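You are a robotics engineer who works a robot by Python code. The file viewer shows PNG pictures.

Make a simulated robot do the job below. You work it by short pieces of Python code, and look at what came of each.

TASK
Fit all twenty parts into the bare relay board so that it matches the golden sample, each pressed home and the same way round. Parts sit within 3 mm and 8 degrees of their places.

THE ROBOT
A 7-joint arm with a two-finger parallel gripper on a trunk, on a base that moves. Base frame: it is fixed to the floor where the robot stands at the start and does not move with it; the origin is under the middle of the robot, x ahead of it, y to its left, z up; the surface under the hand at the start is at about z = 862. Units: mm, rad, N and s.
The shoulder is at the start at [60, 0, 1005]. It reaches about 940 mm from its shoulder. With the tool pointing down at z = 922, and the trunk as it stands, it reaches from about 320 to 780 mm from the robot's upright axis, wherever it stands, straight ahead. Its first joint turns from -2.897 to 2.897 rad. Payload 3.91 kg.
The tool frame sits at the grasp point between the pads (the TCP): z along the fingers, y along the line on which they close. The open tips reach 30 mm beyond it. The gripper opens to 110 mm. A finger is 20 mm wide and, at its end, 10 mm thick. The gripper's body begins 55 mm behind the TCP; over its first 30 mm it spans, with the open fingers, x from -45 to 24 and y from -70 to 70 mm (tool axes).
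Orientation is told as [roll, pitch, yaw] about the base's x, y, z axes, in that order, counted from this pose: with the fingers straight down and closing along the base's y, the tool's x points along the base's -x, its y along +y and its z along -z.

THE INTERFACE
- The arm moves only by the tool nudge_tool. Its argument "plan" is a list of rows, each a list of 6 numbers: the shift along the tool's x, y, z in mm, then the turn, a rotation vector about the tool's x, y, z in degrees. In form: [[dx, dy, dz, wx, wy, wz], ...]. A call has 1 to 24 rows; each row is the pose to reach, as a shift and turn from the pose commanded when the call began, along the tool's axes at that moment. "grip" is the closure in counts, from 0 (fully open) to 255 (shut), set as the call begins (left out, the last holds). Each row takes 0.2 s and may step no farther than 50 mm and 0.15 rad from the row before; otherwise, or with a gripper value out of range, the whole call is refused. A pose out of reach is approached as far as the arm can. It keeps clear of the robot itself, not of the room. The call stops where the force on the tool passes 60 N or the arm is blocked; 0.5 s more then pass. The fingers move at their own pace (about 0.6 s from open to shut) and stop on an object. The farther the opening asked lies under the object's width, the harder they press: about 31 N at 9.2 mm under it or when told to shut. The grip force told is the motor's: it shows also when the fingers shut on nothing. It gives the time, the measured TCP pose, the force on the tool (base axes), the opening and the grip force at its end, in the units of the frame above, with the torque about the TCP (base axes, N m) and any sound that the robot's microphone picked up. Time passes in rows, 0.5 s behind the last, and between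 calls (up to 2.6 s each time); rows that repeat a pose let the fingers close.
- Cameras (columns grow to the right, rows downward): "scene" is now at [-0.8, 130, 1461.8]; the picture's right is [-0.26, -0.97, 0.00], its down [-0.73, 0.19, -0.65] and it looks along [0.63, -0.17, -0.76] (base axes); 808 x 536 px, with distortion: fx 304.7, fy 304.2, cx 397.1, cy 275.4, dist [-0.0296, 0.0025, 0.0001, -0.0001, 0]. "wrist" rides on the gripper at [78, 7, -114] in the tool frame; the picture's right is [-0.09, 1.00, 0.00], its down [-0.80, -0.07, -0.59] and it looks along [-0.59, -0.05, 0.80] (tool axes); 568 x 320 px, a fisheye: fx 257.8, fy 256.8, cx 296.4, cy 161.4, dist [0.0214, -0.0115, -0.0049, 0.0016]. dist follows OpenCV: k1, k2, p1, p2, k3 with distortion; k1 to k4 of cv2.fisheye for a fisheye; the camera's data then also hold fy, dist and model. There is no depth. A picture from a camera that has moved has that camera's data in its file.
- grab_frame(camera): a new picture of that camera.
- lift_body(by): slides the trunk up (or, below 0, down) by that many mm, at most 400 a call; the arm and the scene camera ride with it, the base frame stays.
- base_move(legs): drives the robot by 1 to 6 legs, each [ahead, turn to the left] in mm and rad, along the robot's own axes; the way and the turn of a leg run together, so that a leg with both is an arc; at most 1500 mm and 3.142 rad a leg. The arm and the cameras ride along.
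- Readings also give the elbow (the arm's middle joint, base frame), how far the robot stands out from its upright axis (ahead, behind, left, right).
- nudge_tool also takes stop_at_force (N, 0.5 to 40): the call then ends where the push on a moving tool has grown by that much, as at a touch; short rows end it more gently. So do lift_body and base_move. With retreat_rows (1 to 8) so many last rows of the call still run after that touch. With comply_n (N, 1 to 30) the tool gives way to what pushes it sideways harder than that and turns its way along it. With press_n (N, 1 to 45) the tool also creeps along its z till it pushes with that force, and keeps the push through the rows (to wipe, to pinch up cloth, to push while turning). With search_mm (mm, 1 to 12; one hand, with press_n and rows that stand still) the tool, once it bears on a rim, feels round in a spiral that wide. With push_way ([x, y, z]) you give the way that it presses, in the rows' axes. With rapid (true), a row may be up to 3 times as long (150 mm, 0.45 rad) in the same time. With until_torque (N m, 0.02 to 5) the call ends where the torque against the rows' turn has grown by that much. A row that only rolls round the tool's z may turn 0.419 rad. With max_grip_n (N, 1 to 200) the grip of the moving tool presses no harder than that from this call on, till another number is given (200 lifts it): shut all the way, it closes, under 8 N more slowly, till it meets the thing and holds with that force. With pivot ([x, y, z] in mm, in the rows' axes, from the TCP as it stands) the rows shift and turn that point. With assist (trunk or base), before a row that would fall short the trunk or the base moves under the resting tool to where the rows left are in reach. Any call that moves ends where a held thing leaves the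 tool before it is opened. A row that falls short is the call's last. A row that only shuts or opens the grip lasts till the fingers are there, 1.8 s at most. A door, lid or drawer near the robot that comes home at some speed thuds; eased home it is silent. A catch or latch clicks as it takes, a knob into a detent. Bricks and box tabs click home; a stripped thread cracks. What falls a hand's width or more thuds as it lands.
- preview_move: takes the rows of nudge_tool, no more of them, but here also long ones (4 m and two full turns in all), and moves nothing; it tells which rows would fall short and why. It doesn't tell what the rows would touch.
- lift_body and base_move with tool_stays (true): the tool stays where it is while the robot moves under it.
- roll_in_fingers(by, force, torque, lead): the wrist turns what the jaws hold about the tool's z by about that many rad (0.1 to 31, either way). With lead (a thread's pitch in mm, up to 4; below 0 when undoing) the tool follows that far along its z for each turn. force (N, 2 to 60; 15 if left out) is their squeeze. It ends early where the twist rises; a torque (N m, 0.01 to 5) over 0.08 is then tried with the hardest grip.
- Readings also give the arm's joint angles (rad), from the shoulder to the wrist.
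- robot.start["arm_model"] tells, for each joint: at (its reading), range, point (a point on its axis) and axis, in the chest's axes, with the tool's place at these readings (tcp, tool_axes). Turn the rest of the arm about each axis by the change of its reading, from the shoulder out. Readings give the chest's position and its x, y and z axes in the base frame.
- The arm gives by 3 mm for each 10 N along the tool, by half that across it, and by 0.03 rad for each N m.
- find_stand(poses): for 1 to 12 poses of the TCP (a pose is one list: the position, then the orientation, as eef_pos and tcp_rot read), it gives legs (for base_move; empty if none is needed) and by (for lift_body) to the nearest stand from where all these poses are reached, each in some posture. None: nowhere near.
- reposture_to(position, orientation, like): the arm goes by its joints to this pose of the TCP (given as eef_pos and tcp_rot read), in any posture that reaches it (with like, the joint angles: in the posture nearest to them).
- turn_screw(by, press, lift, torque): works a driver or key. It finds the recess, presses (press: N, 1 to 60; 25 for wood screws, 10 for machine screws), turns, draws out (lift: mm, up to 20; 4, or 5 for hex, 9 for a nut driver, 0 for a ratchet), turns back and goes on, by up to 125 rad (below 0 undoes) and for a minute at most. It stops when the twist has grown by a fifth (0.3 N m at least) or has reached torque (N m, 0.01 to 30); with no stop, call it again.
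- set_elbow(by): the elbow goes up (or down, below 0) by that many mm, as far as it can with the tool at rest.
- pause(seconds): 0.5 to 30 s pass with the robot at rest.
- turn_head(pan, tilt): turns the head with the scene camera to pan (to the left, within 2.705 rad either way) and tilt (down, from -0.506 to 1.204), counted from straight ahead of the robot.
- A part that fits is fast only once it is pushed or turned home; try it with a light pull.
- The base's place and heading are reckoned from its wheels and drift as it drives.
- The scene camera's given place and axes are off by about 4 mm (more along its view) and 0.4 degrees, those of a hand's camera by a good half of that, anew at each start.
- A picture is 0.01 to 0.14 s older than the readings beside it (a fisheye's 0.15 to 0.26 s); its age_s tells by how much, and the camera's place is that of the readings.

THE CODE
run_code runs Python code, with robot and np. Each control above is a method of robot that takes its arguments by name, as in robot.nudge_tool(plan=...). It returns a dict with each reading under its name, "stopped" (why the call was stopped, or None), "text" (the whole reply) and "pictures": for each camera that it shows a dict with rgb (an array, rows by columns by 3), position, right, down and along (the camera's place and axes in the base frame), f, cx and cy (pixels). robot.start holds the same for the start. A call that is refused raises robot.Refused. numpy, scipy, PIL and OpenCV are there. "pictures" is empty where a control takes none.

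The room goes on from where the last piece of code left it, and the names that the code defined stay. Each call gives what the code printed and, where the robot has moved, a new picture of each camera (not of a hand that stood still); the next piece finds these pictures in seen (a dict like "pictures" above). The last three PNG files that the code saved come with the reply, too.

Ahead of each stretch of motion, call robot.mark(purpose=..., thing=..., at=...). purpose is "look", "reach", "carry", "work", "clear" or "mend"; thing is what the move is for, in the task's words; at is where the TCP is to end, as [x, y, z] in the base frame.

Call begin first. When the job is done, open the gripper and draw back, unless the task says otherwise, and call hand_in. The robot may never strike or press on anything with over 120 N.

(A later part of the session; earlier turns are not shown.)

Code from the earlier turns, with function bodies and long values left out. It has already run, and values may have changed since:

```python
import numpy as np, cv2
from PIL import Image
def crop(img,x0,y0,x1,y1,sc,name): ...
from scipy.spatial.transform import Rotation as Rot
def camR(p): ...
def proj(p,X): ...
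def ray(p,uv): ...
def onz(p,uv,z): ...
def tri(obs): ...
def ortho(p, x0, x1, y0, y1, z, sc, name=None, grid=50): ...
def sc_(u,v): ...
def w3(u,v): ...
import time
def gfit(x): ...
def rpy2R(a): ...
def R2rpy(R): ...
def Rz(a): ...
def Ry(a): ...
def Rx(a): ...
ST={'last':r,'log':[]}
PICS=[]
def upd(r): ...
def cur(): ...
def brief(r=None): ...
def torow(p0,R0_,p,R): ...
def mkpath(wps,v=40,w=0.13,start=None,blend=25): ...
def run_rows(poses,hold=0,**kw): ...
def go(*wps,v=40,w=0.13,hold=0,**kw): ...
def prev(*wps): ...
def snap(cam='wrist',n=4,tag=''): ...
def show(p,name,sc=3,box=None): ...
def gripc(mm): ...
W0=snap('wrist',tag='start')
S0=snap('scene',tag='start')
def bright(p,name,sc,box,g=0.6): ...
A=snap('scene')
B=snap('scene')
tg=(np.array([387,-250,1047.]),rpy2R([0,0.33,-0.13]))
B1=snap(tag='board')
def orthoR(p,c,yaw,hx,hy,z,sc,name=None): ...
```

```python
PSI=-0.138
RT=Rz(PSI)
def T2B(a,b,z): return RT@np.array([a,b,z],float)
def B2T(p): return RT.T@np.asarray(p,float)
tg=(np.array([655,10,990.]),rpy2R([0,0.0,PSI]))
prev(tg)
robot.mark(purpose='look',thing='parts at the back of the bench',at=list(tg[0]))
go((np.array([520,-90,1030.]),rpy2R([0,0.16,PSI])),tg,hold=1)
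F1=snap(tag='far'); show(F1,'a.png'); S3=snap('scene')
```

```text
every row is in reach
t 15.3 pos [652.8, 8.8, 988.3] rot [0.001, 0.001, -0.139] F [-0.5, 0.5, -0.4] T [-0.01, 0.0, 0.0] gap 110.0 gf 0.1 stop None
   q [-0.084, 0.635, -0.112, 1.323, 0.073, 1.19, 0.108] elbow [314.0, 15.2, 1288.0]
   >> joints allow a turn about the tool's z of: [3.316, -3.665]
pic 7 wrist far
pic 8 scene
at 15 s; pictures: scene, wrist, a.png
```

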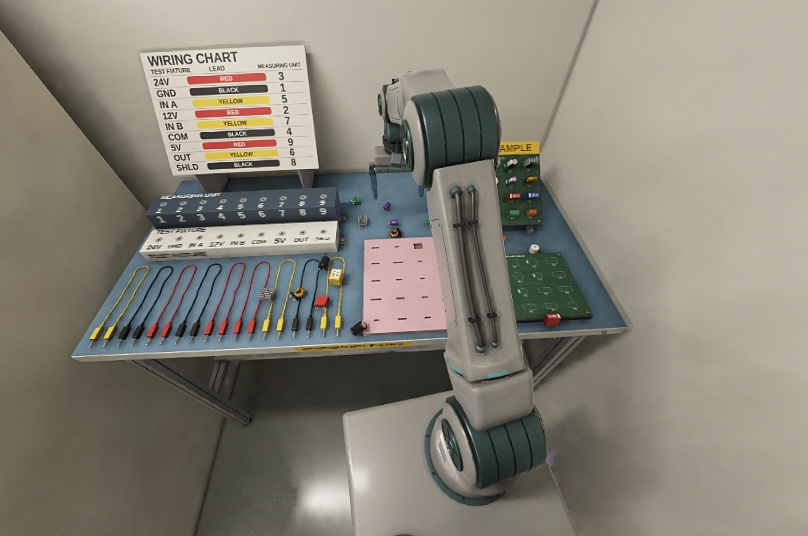

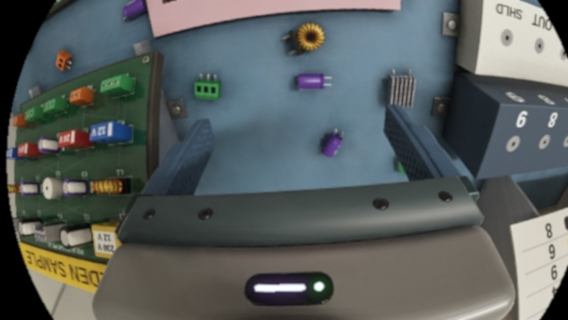

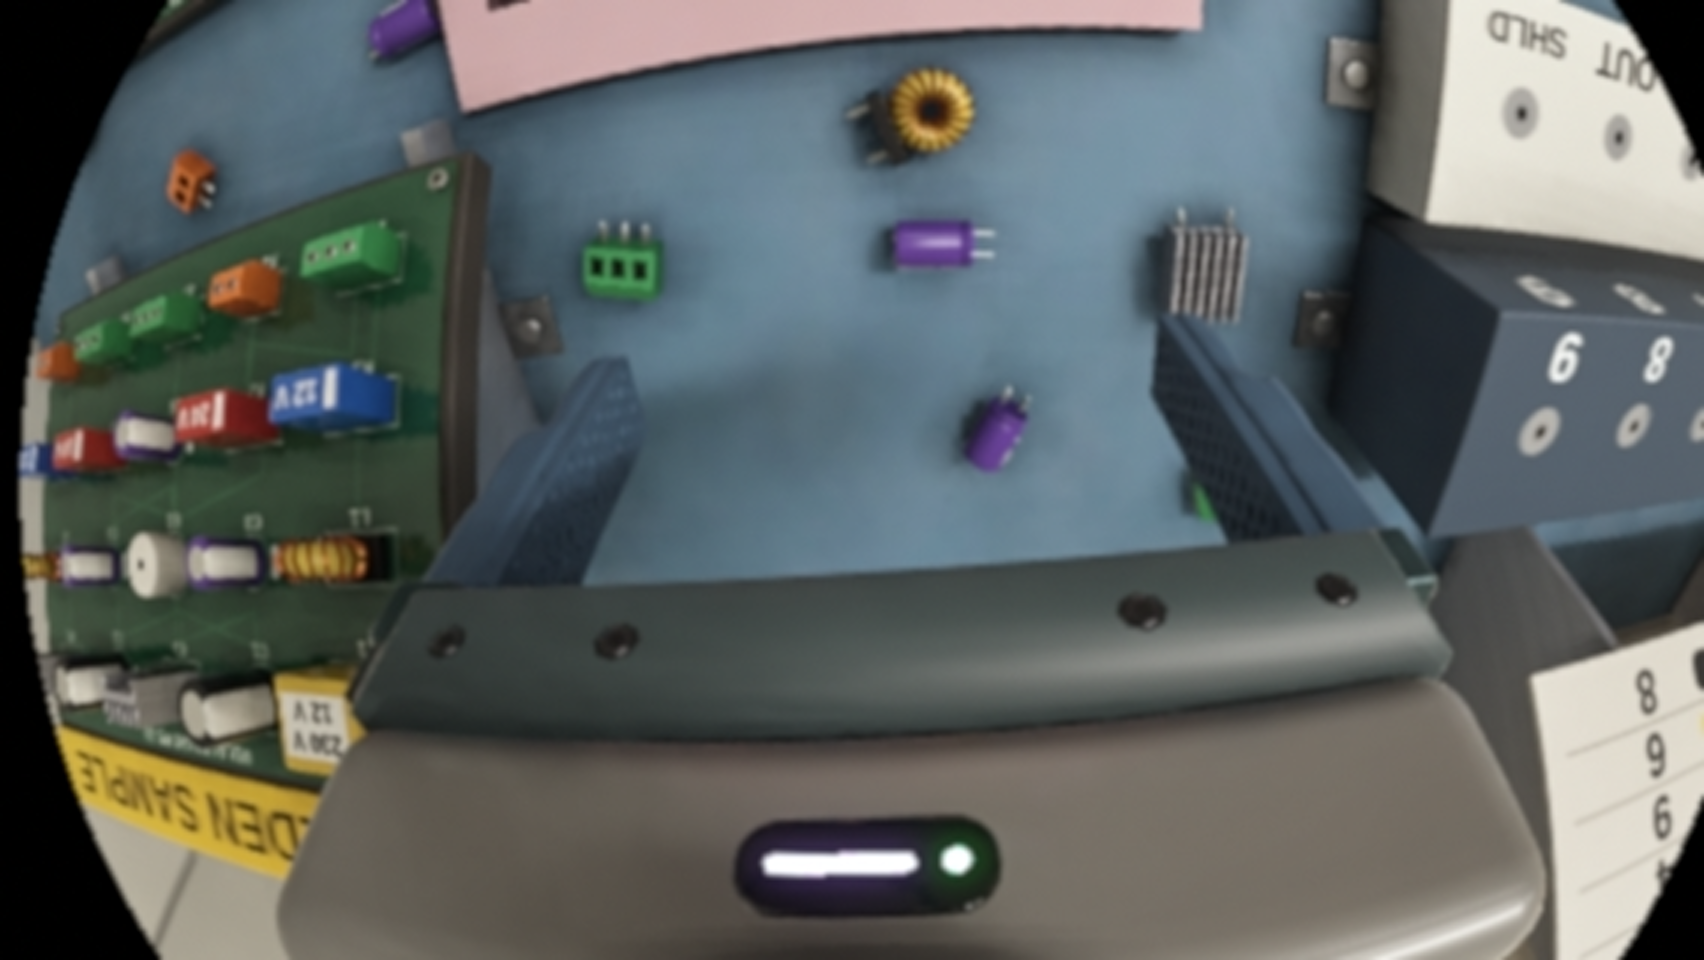

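```python
np.set_printoptions(precision=3,suppress=True,linewidth=160)
for p in PICS:
    if p['cam']=='wrist':
        print(p['tag'],p['R'].T@(p['position']-p['tcp']),(p['R'].T@camR(p).T).T.ravel())
AM=robot.start['arm_model']
q0=np.array(AM['at']);AP=np.array(AM['point']);AX=np.array(AM['axis']);AX/=np.linalg.norm(AX,axis=1,keepdims=True);QR=np.array(AM['range'])
def fk(q,chest=None):
    chest=np.array(ST['last']['chest position']) if chest is None else chest
    R=np.eye(3);t=np.zeros(3);pts=[];axs=[]
    for i in range(7):
        pts.append(R@AP[i]+t+chest);axs.append(R@AX[i])
        Ri=Rot.from_rotvec(AX[i]*(q[i]-q0[i])).as_matrix()
        t=R@(AP[i]-Ri@AP[i])+t;R=R@Ri
    return R@np.array(AM['tcp'])+t+chest,R@np.array(AM['tool_axes']).T,np.array(pts),np.array(axs)
for l in ST['log']:
    p,R,_,_=fk(np.array(l['joint angles']),np.array(l['chest position']))
    print(p-l['eef_pos'],R2rpy(R)-l['tcp_rot'],l['chest position'],l['robot x, y, heading'])
show(F1,'a.png',9,(270,10,440,170)); show(F1,'b.png',9,(40,0,230,130))
```

```text
start [  78.5    7.2 -113.4] [-0.088  0.996  0.001 -0.8   -0.07  -0.596 -0.594 -0.053  0.803]
golden [  77.865    8.027 -115.668] [-0.088  0.996  0.    -0.802 -0.071 -0.593 -0.591 -0.053  0.805]
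board [  78.3      6.586 -113.694] [-0.09   0.996 -0.002 -0.801 -0.074 -0.594 -0.592 -0.052  0.804]
far [  76.945    6.531 -114.617] [-0.092  0.996  0.    -0.802 -0.074 -0.593 -0.59  -0.054  0.805]
[ 0.357 -0.304 -0.424] [-0.001  0.001 -0.001] [0.1, -0.9, 1003.8] [-0.9, 1.3, -0.003]
[-0.311 -0.613 -1.226] [ 0.     0.004 -0.003] [0.2, -1.0, 1003.8] [-0.9, 1.3, -0.003]
[-0.311 -0.513 -1.226] [ 0.     0.004 -0.003] [0.2, -1.0, 1003.8] [-0.9, 1.3, -0.003]
[-0.311 -0.613 -1.226] [ 0.     0.004 -0.003] [0.2, -1.0, 1003.8] [-0.9, 1.3, -0.003]
[ 0.256 -0.653 -1.553] [ 0.001 -0.002  0.001] [0.3, -1.0, 1003.8] [-0.9, 1.3, -0.003]
[ 0.692 -0.863 -1.698] [ 0.     0.002 -0.003] [0.3, -0.9, 1003.8] [-0.9, 1.3, -0.003]
at 15 s; pictures: a.png, b.png
```

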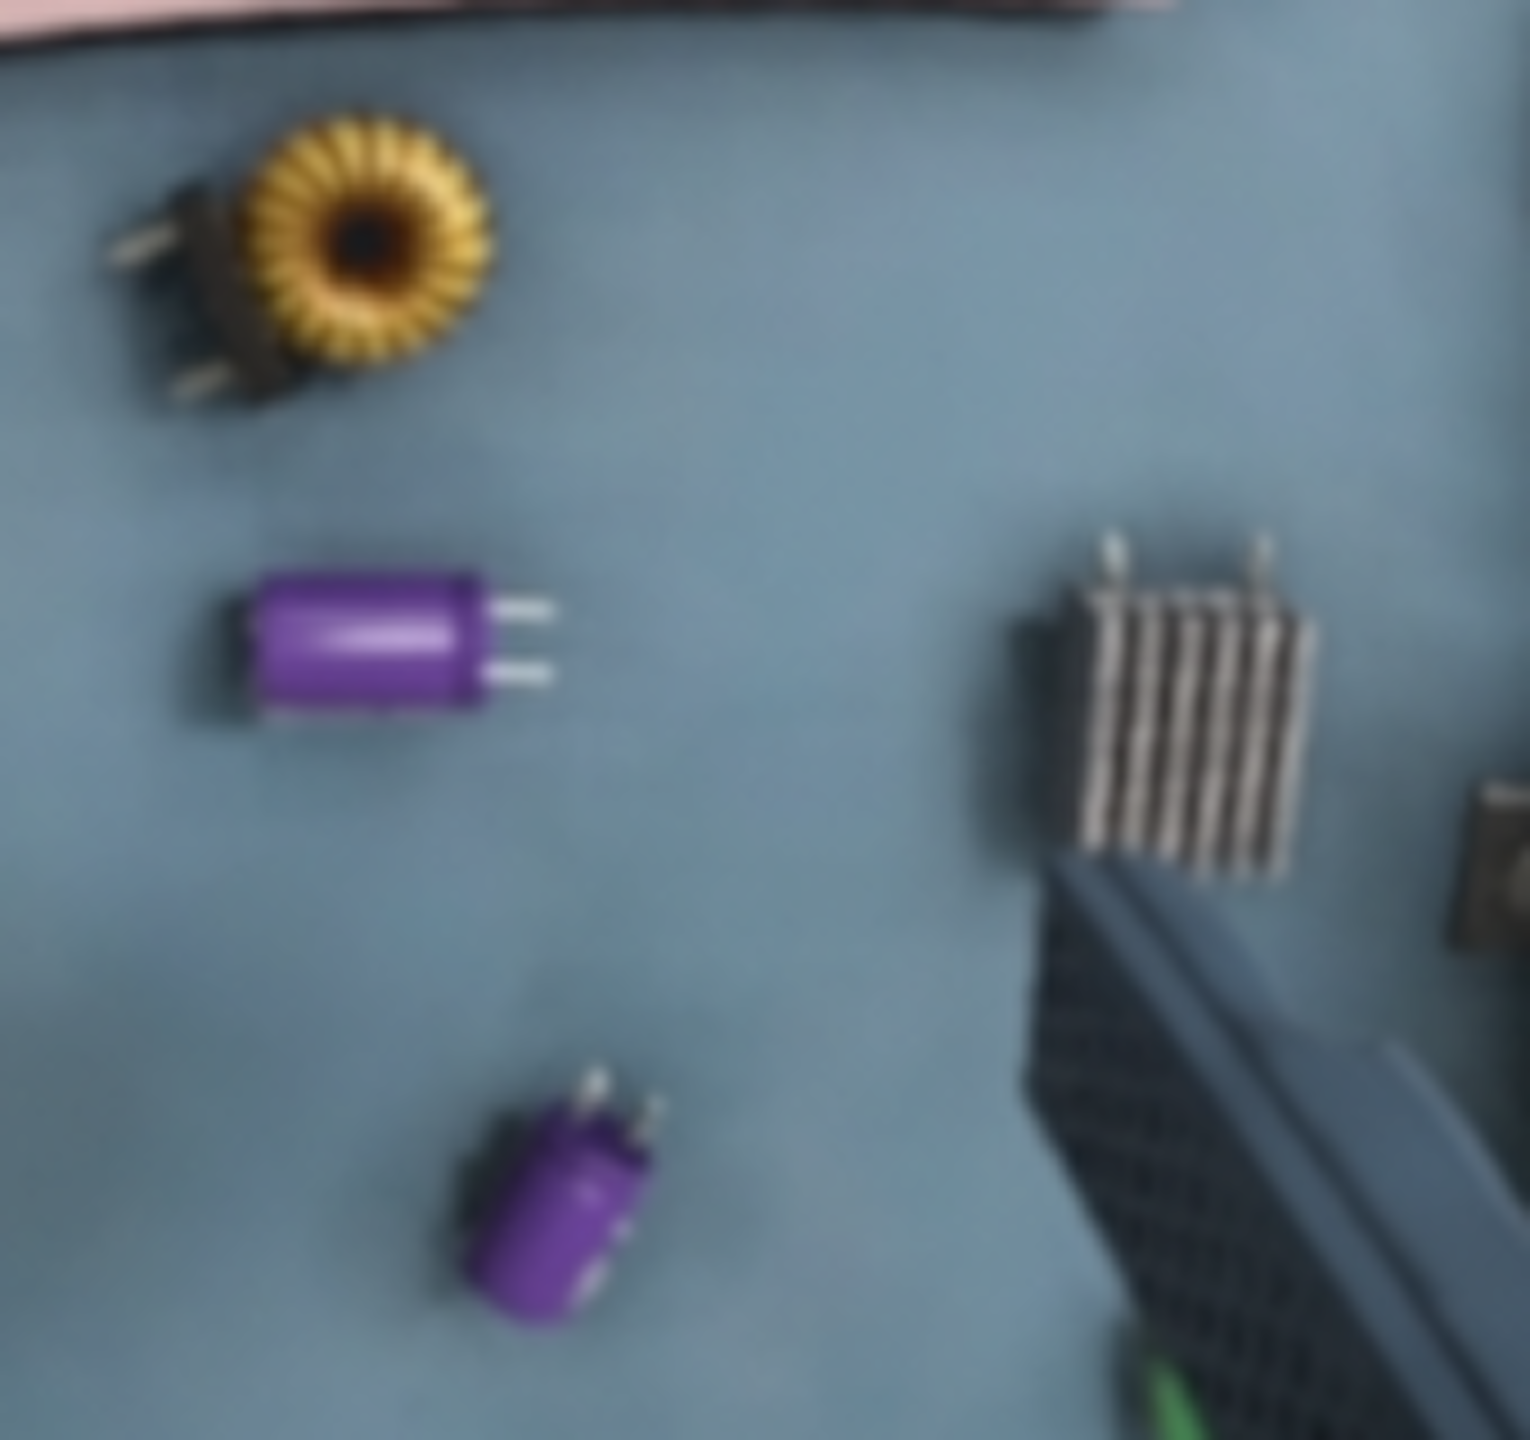

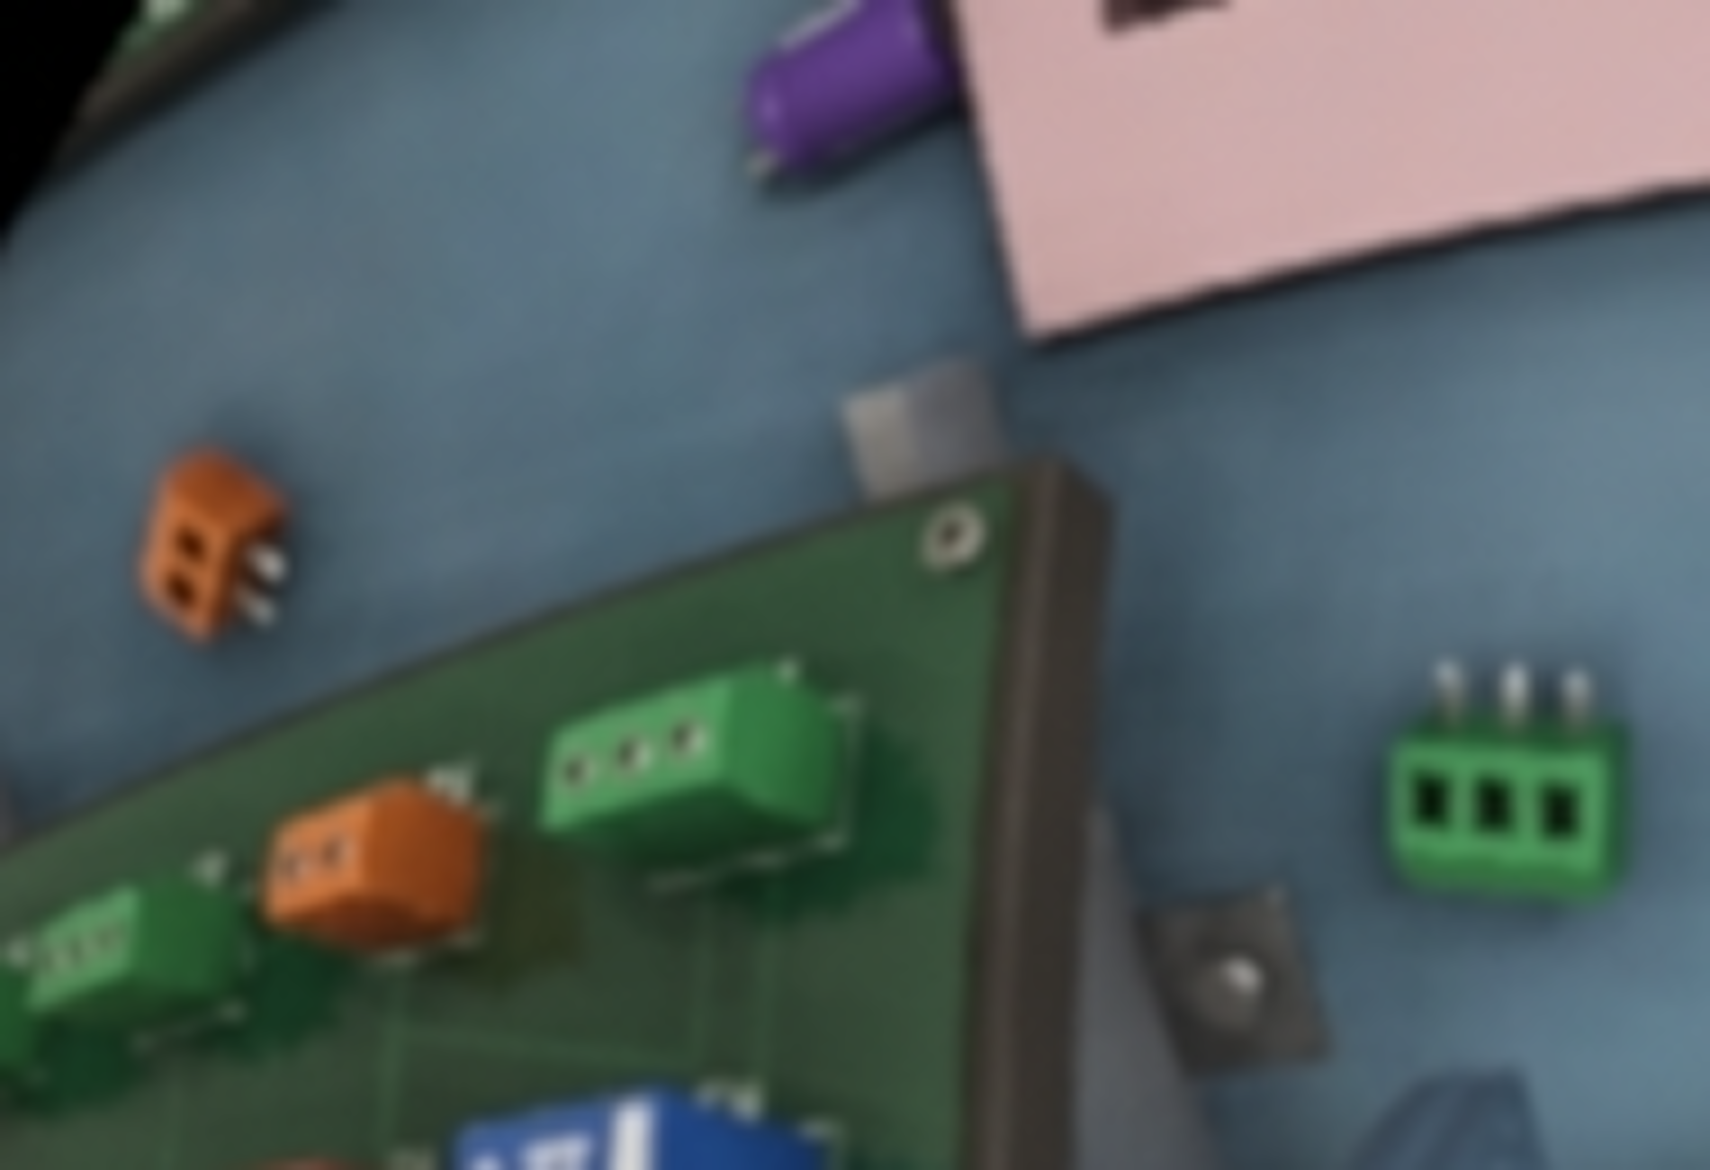

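```python
tg=(np.array([468,190,975.]),rpy2R([0,0.0,-1.78]))
prev(tg)
robot.mark(purpose='reach',thing='transformer T1',at=[470,188,912])
go((np.array([540,90,1010.]),rpy2R([0,0.0,-0.9])),tg,grip=gripc(80),hold=1)
P=snap(tag='T1 hover'); show(P,'a.png')
print(P['R'].T@(P['position']-P['tcp']))
```

```text
every row is in reach
t 18.7 pos [468.3, 188.6, 972.9] rot [0.007, -0.005, -1.778] F [-0.9, 0.9, 0.1] T [0.02, 0.01, -0.04] gap 79.9 gf 0.0 stop None
   q [-0.73, 0.311, -0.347, 1.92, 0.12, 0.93, 2.103] elbow [181.9, 88.8, 1356.6]
   >> joints allow a turn about the tool's z of: [1.745, -6.109]
pic 9 wrist T1 hover
[  78.083    5.52  -114.256]
at 19 s; pictures: scene, wrist, a.png
```

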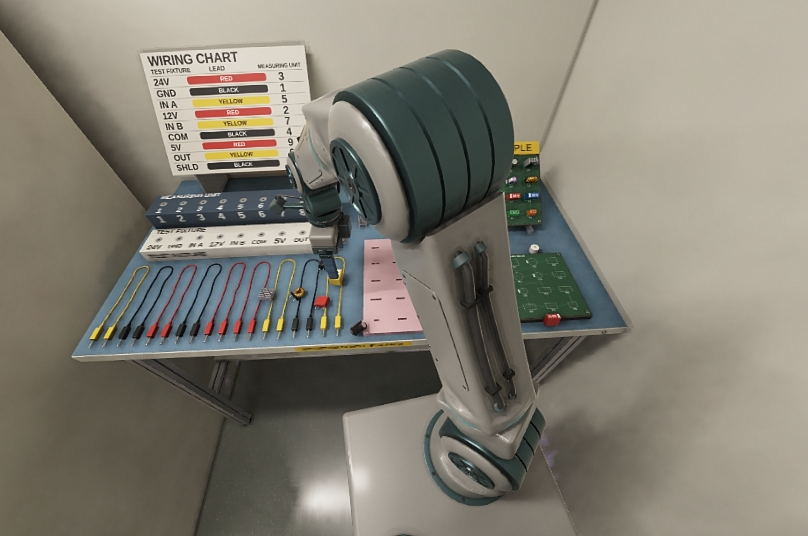

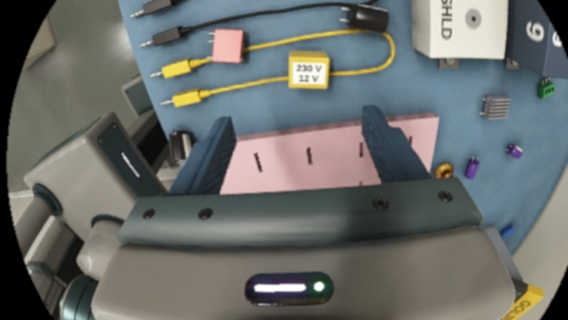

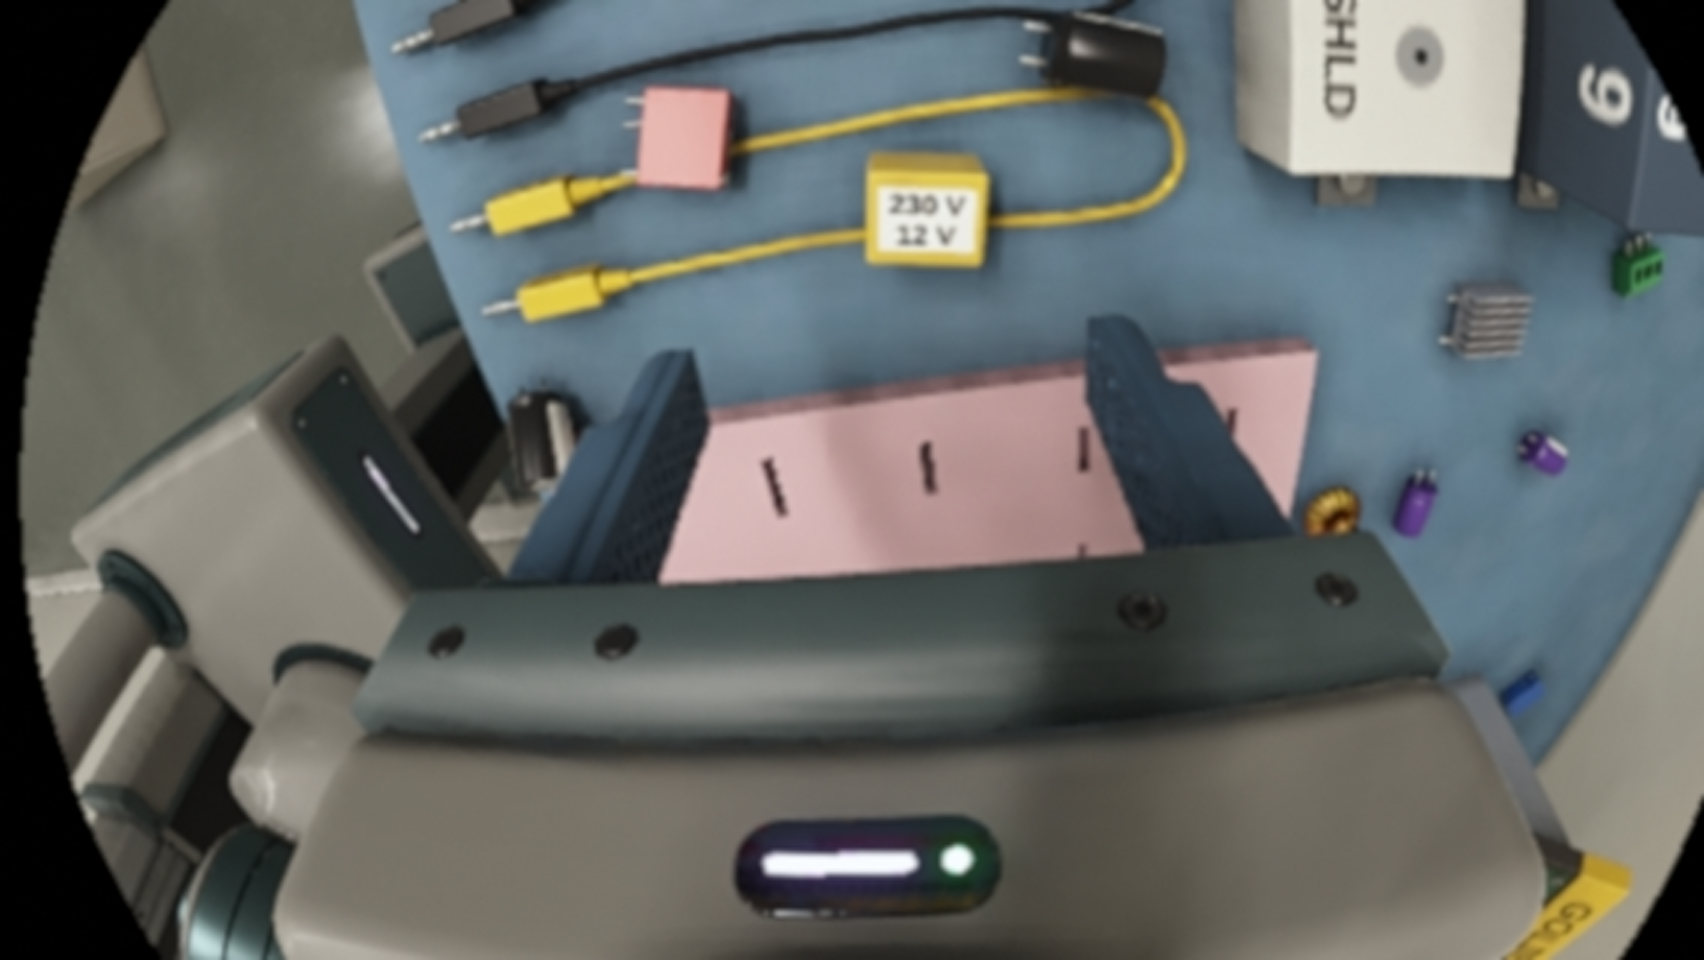

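```python
print(B2T(onz(P,np.array(w3(1523,693)),870)))
from scipy import ndimage as ndi
# ---- tiny ray caster: primitives in the part frame (x back, y left, z up, origin = middle of the underside)
def box(c,s,rid,decal=None): return ('box',np.array(c,float),np.array(s,float)/2,rid,decal)
def cyl(c,r,h,rid,ax=2,decal=None): return ('cyl',np.array(c,float),(r,h/2,ax),rid,decal)
def cast(prims,o,d):
    N=len(d); best=np.full(N,np.inf); ID=np.zeros(N,int); SH=np.zeros((N,2))
    for kind,c,s,rid,decal in prims:
        oo=o-c
        rad=np.linalg.norm(s) if kind=='box' else np.hypot(s[0],s[1])
        b=d@oo; idx=np.nonzero(oo@oo-b*b<rad*rad)[0]
        if len(idx)==0: continue
        dd=d[idx]; dd=np.where(np.abs(dd)<1e-9,1e-9,dd); sh=np.zeros((len(idx),2))
        if kind=='box':
            t1=(-s-oo)/dd;t2=(s-oo)/dd;tn=np.minimum(t1,t2);tf=np.maximum(t1,t2).min(1)
            k=tn.argmax(1);t=tn.max(1);hit=(t<tf)&(t>0)
            face=k*2+(dd[np.arange(len(k)),k]<0)
        else:
            r,h,ax=s; i,j=[a for a in range(3) if a!=ax]
            A=dd[:,i]**2+dd[:,j]**2;B=oo[i]*dd[:,i]+oo[j]*dd[:,j];C=oo[i]**2+oo[j]**2-r*r
            disc=B*B-A*C;sq=np.sqrt(np.maximum(disc,0));ta=(-B-sq)/A;tb=(-B+sq)/A
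            t1=(-h-oo[ax])/dd[:,ax];t2=(h-oo[ax])/dd[:,ax];tn=np.minimum(t1,t2);tf=np.maximum(t1,t2)
            t=np.maximum(ta,tn);hit=(disc>0)&(t<np.minimum(tb,tf))&(t>0)
            face=np.where(ta>tn,0,4+(dd[:,ax]<0))
            X=oo+dd*t[:,None]; sh=np.where((face==0)[:,None],X[:,[i,j]]/r,0)
        ids=rid*10+face if rid>0 else np.full(len(idx),-rid*10)
        if rid<0: sh=sh*0
        if decal is not None:
            ids2=decal(o+dd*t[:,None],face,ids); sh=np.where((ids2!=ids)[:,None],0,sh); ids=ids2
        m=hit&(t<best[idx]); ii=idx[m]; best[ii]=t[m];ID[ii]=ids[m];SH[ii]=sh[m]
    return ID,SH,best
def pins(P,L=8.5,r=0.95): return [cyl([x,y,-L/2],r,L,-9) for x,y in P]
def m_T1(w=30,dp=26,h=26,lw=23,ld=18):
    def dec(X,f,ids): return np.where((f==5)&(abs(X[:,0])<ld/2)&(abs(X[:,1])<lw/2),20,ids)
    return [box([0,0,h/2],[dp,w,h],1,dec)]+pins([(8,10),(8,-10),(-8,5),(-8,-5)])
def corners(prims):
    out=[]
    for kind,c,s,rid,_ in prims:
        if kind=='cyl': e=np.full(3,s[0]);e[s[2]]=s[1]
        else: e=s
        out+= [c+e*np.array([i,j,k]) for i in(-1,1) for j in(-1,1) for k in(-1,1)]
    return np.array(out)
class View:
    def __init__(s,p,prims,t,R,margin=6,ss=4,sig=None,excl=None,bg=None):
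        s.p=p; uv=proj(p,corners(prims)@R.T+t); H,W=p['rgb'].shape[:2]
        s.x0,s.y0=np.maximum(np.floor(uv.min(0))-margin,0).astype(int); s.x1,s.y1=np.minimum(np.ceil(uv.max(0))+margin+1,[W,H]).astype(int)
        s.ss=ss; s.w=s.x1-s.x0; s.h=s.y1-s.y0
        us=s.x0-.5+(np.arange(s.w*ss)+.5)/ss; vs=s.y0-.5+(np.arange(s.h*ss)+.5)/ss
        U,V=np.meshgrid(us,vs); rs=np.random.RandomState(0)
        s.d=ray(p,np.stack([U+(rs.rand(*U.shape)-.5)/ss,V+(rs.rand(*U.shape)-.5)/ss],-1).reshape(-1,2))
        s.I=p['rgb'][s.y0:s.y1,s.x0:s.x1].reshape(-1,3).astype(float)
        s.sig=sig or (0.85 if p['model']=='fisheye' else 0.5)
        U,V=np.meshgrid(np.linspace(-1,1,s.w),np.linspace(-1,1,s.h)); s.poly=np.stack([np.ones(U.size),U.ravel(),V.ravel()],1)
        s.wt=np.ones(len(s.I)); s.valid=np.ones(len(s.I)); s.occ=None
        if excl is not None: s.valid=(~excl[s.y0:s.y1,s.x0:s.x1]).ravel().astype(float)
    def dn(s,a,sig=None):
        a=cv2.resize(a.reshape(s.h*s.ss,s.w*s.ss).astype(np.float32),(s.w,s.h),interpolation=cv2.INTER_AREA)
        return cv2.GaussianBlur(a,(0,0),sig or s.sig,borderType=cv2.BORDER_REPLICATE).ravel()
    def basis(s,prims,t,R,keys=None):
        ID,SH,dep=cast(prims,R.T@(s.p['position']-t),s.d@R)
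        if s.occ is not None:
            m=s.occ[1]<dep; ID=np.where(m,s.occ[0],ID); SH=np.where(m[:,None],0,SH)
        if keys is None: keys=[(k,bool(np.abs(SH[ID==k]).sum()>0)) for k in np.unique(ID) if k>0]
        fg=s.dn(ID>0); cols=list(((1-fg)[:,None]*s.poly).T)
        cols.append((1-fg)*s.dn(ID>0,3.0))
        for k,sh in keys:
            m=ID==k; cols.append(s.dn(m))
            if sh: cols+= [s.dn(m*SH[:,0]),s.dn(m*SH[:,1])]
        return np.array(cols).T,keys,fg
    def solve(s,Bm):
        w=(s.wt*s.valid)[:,None]; A=Bm.T@(Bm*w); mu=s.I.mean(0)
        pri=np.zeros((Bm.shape[1],3))
        return np.linalg.solve(A+1e-3*np.eye(len(A)),Bm.T@(s.I*w))
def fit(fn,x0,pics,steps,iters=12,prior=None,verbose=True,excl=None,occ=None,margin=6,cs=22):
    """fn(x)->(prims,t,R) or a list of these per picture"""
    x=np.array(x0,float); steps=np.array(steps,float); free=np.nonzero(steps>0)[0]; xi=x.copy()
    def F(x):
        o=fn(x); return o if isinstance(o,list) else [o]*len(pics)
    Vs=[View(p,*o,margin=margin,excl=None if excl is None else excl[i]) for i,(p,o) in enumerate(zip(pics,F(x)))]
    if occ is not None:
        for V in Vs: V.occ=occ(V)
    for it in range(iters):
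        Js=[];rs=[];o0=F(x);st=[]
        for V,o in zip(Vs,o0):
            Bm,keys,fg=V.basis(*o)
            near=cv2.dilate((fg>.3).reshape(V.h,V.w).astype(np.uint8),np.ones((9,9),np.uint8)).ravel()
            for k in range(3):
                C=V.solve(Bm); e=V.I-Bm@C; V.wt=(0.05+near)/(1+(e**2).mean(1)/cs**2)
            C=V.solve(Bm); V.model=Bm@C; st.append((Bm,keys,C)); rs.append(((V.I-V.model)*np.sqrt(V.wt*V.valid)[:,None]).ravel())
        for j in free:
            dx=np.zeros(len(x));dx[j]=steps[j];op=F(x+dx);om=F(x-dx);col=[]
            for V,a,b,(Bm,keys,C) in zip(Vs,op,om,st):
                dI=(V.basis(*a,keys)[0]-V.basis(*b,keys)[0])@C/2; w=(V.wt*V.valid)[:,None]
                dI=dI-Bm@np.linalg.solve(Bm.T@(Bm*w)+1e-3*np.eye(Bm.shape[1]),Bm.T@(dI*w))
                col.append((dI*np.sqrt(w)).ravel())
            Js.append(np.concatenate(col))
        J=np.array(Js).T;rr=np.concatenate(rs);s2=(rr**2).mean()*25
        H=J.T@J/s2;g=J.T@rr/s2
        if prior is not None:
            pw=(steps[free]/np.array(prior,float)[free])**2; H=H+np.diag(pw); g=g-pw*(x-xi)[free]/steps[free]
        dx=np.linalg.solve(H+0.02*np.eye(len(H)),g); dx=dx*min(1,5/np.abs(dx).max())
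        x[free]+=dx*steps[free]
        if np.abs(dx).max()<0.06: break
    sd=np.zeros(len(x)); sd[free]=np.sqrt(np.diag(np.linalg.inv(H+1e-6*np.eye(len(H)))))*steps[free]
    fit.cost=float((rr**2).mean()); fit.views=Vs; fit.sd=sd
    if verbose: print('x',x,'\nsd',sd,'cost %.1f it %d'%(fit.cost,it))
    return x
def overlay(p,prims,t,R,size=520,margin=12,extra=None,both=True):
    uv=proj(p,corners(prims)@R.T+t); c=(uv.min(0)+uv.max(0))/2; half=(uv.max(0)-uv.min(0)).max()/2+margin
    g=(np.arange(size)+.5)/size*2*half-half; U,V=np.meshgrid(c[0]+g,c[1]+g)
    im=cv2.remap(p['rgb'],U.astype(np.float32),V.astype(np.float32),cv2.INTER_CUBIC)
    im=((im/255.)**.8*255).astype(np.uint8); raw=im.copy()
    d=ray(p,np.stack([U,V],-1).reshape(-1,2))
    for (pr,tt,RR),colr in [((prims,t,R),(0,255,255))]+[(e,(255,0,255)) for e in (extra or [])]:
        ID=cast(pr,RR.T@(p['position']-tt),d@RR)[0].reshape(size,size)
        e=np.zeros((size,size),bool); e[1:]|=ID[1:]!=ID[:-1]; e[:,1:]|=ID[:,1:]!=ID[:,:-1]; im[e]=colr
    return np.hstack([raw,im]) if both else im
def save(im,name='a.png'): Image.fromarray(np.ascontiguousarray(im)).save(name)
def rv(v): return Rot.from_rotvec(v).as_matrix()
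print(onz(P,np.array(w3(926,220)),897))
def fn(x): return m_T1(*x[6:]),x[:3],Rz(x[5])@rv([x[3],x[4],0])
t0=time.time()
xT=fit(fn,[472,190,871,0,0,1.45,30,26,26,23,18],[P],[.3,.3,0,0,0,.02,.4,.4,.4,.4,.4]); print(time.time()-t0)
save(np.vstack([overlay(P,*fn(xT)),overlay(W0,*fn(xT))]))
```

```text
[803.31  -63.778 870.   ]
[482.42  205.817 897.   ]
x [479.724 189.616 871.      0.      0.      1.362  28.196  22.624  30.     27.851  10.059] 
sd [0.224 0.332 0.    0.    0.    0.014 0.503 0.503 0.682 1.091 0.793] cost 112.4 it 11
4.089443922042847
at 19 s; pictures: a.png
```

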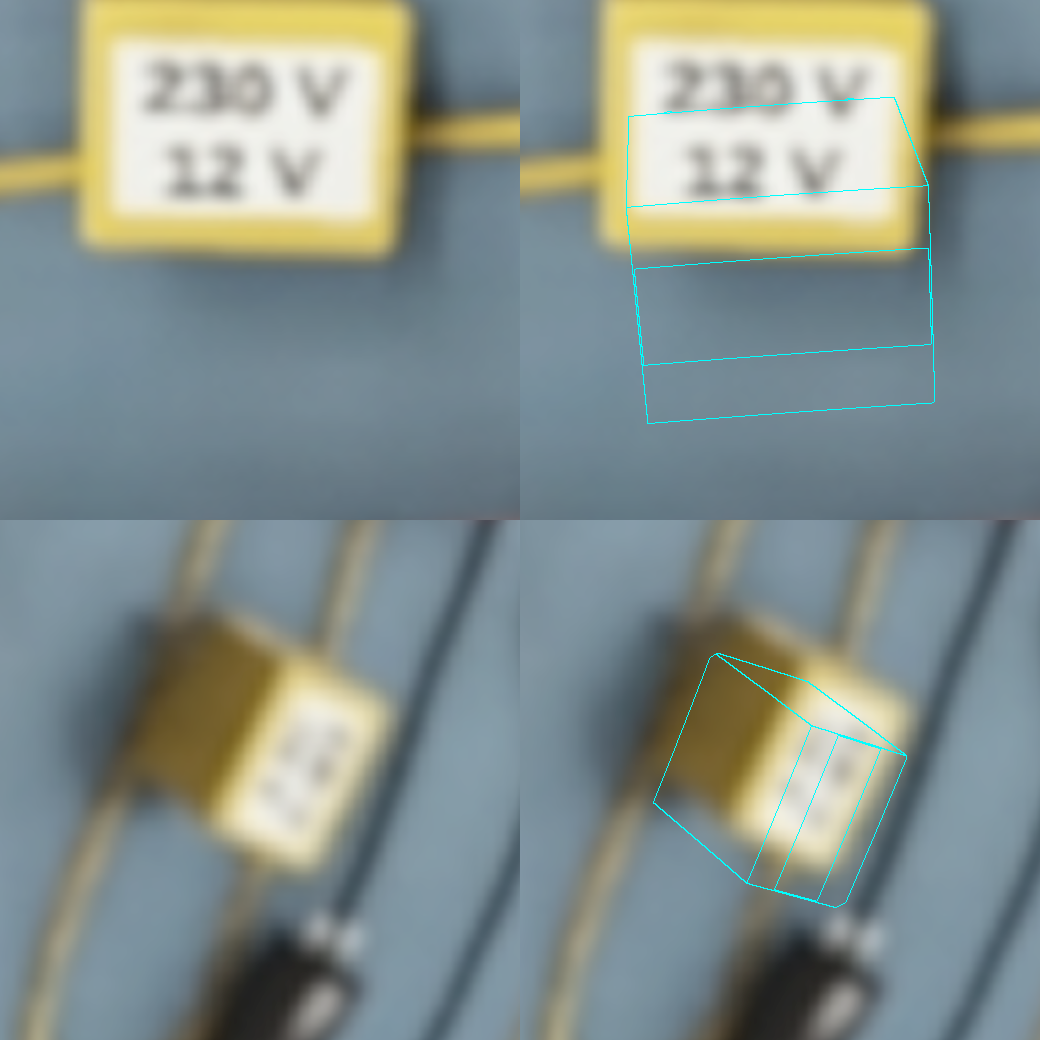

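```python
T1h=P
for nm,obs in [('T1 top',[(P,w3(926,220)),(W0,w3(1437,305)),(S0,sc_(412,598))]),
  ('T1 top',[(P,w3(926,220)),(W0,w3(1437,305))]),
  ('plug tip',[(P,w3(484,310)),(W0,w3(1466,50))]),
  ('slot',[(P,w3(1084,450)),(W0,w3(1274,333)),(B1,w3(1566,455))]),
  ('slot',[(P,w3(929,468)),(W0,w3(1299,246)),(B1,w3(1578,354))]),
  ('slot',[(P,w3(775,487)),(W0,w3(1322,153)),(B1,w3(1584,251))]),
  ('foam corner',[(P,w3(1318,349)),(F1,w3(1202,29)),(B1,w3(1569,592))]),
  ('foam corner',[(W0,w3(922,438)),(F1,w3(465,111))]),
  ('green',[(W0,w3(979,522)),(F1,w3(618,268))]),
  ('toroid',[(W0,w3(1147,479)),(F1,w3(932,110)),(B1,w3(1461,643)),(P,w3(1333,515))]),
  ('bolt',[(P,w3(1352,183)),(F1,w3(1355,74)),(B1,w3(1612,590))])]:
    print(nm,*tri([(p,np.array(u)) for p,u in obs]))
```

```text
T1 top [481.295 195.904 882.916] [array([1.1, 6.3]), array([-1.8,  0.1]), array([-3.2,  0.7])]
T1 top [481.705 201.142 881.896] [array([-0.2,  0.1]), array([-0. ,  0.1])]
plug tip [327.94  214.014 855.643] [array([0., 0.]), array([ 0., -0.])]
slot [510.052  99.969 864.211] [array([-2.8,  0.5]), array([1.1, 0.8]), array([-1.2,  1.2])]
slot [454.63  108.092 863.893] [array([-3.1,  0.8]), array([1.3, 0.6]), array([-1.4,  1.7])]
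slot [399.15  116.01  864.038] [array([-2.8,  1.1]), array([1.5, 0.5]), array([-1.7,  1.7])]
foam corner [601.956 118.65  864.508] [array([-1.9,  0.1]), array([ 1.6, -0.8]), array([-0.6,  1.5])]
foam corner [ 569.193 -115.621  861.038] [array([-0. ,  0.1]), array([ 0. , -0.1])]
green [639.362 -83.126 860.227] [array([-0.3,  0.4]), array([ 0.4, -0.9])]
toroid [614.786  30.944 859.011] [array([1.1, 0.4]), array([ 0.6, -1.4]), array([-1.3,  2.2]), array([-2.1,  0.1])]
bolt [620.701 175.901 857.727] [array([-2.3, -0.5]), array([ 0.4, -1.1]), array([-0.1,  1.7])]
at 19 s; pictures: none, as the robot has not moved
```

```python
def patch(p,c,yaw,hx,hy,sc=4):
    return orthoR(p,c[:2],yaw,hx,hy,c[2],sc)
def pat2w(c,yaw,hx,hy,sc,row,col):
    return np.array(c)+Rz(yaw)@np.array([hx-(row+.5)/sc,hy-(col+.5)/sc,0])
im=orthoR(W0,T2B(430,80,0),PSI,170,140,862,3,'a.png')
im2=orthoR(B1,T2B(430,80,0),PSI,170,140,862,3)
save(np.hstack([im,im2]))
save(np.hstack([orthoR(T1h,T2B(430,80,0),PSI,170,140,862,3),orthoR(S0,T2B(430,80,0),PSI,170,140,862,3)]),'b.png')
```

```text
at 19 s; pictures: a.png, b.png
```

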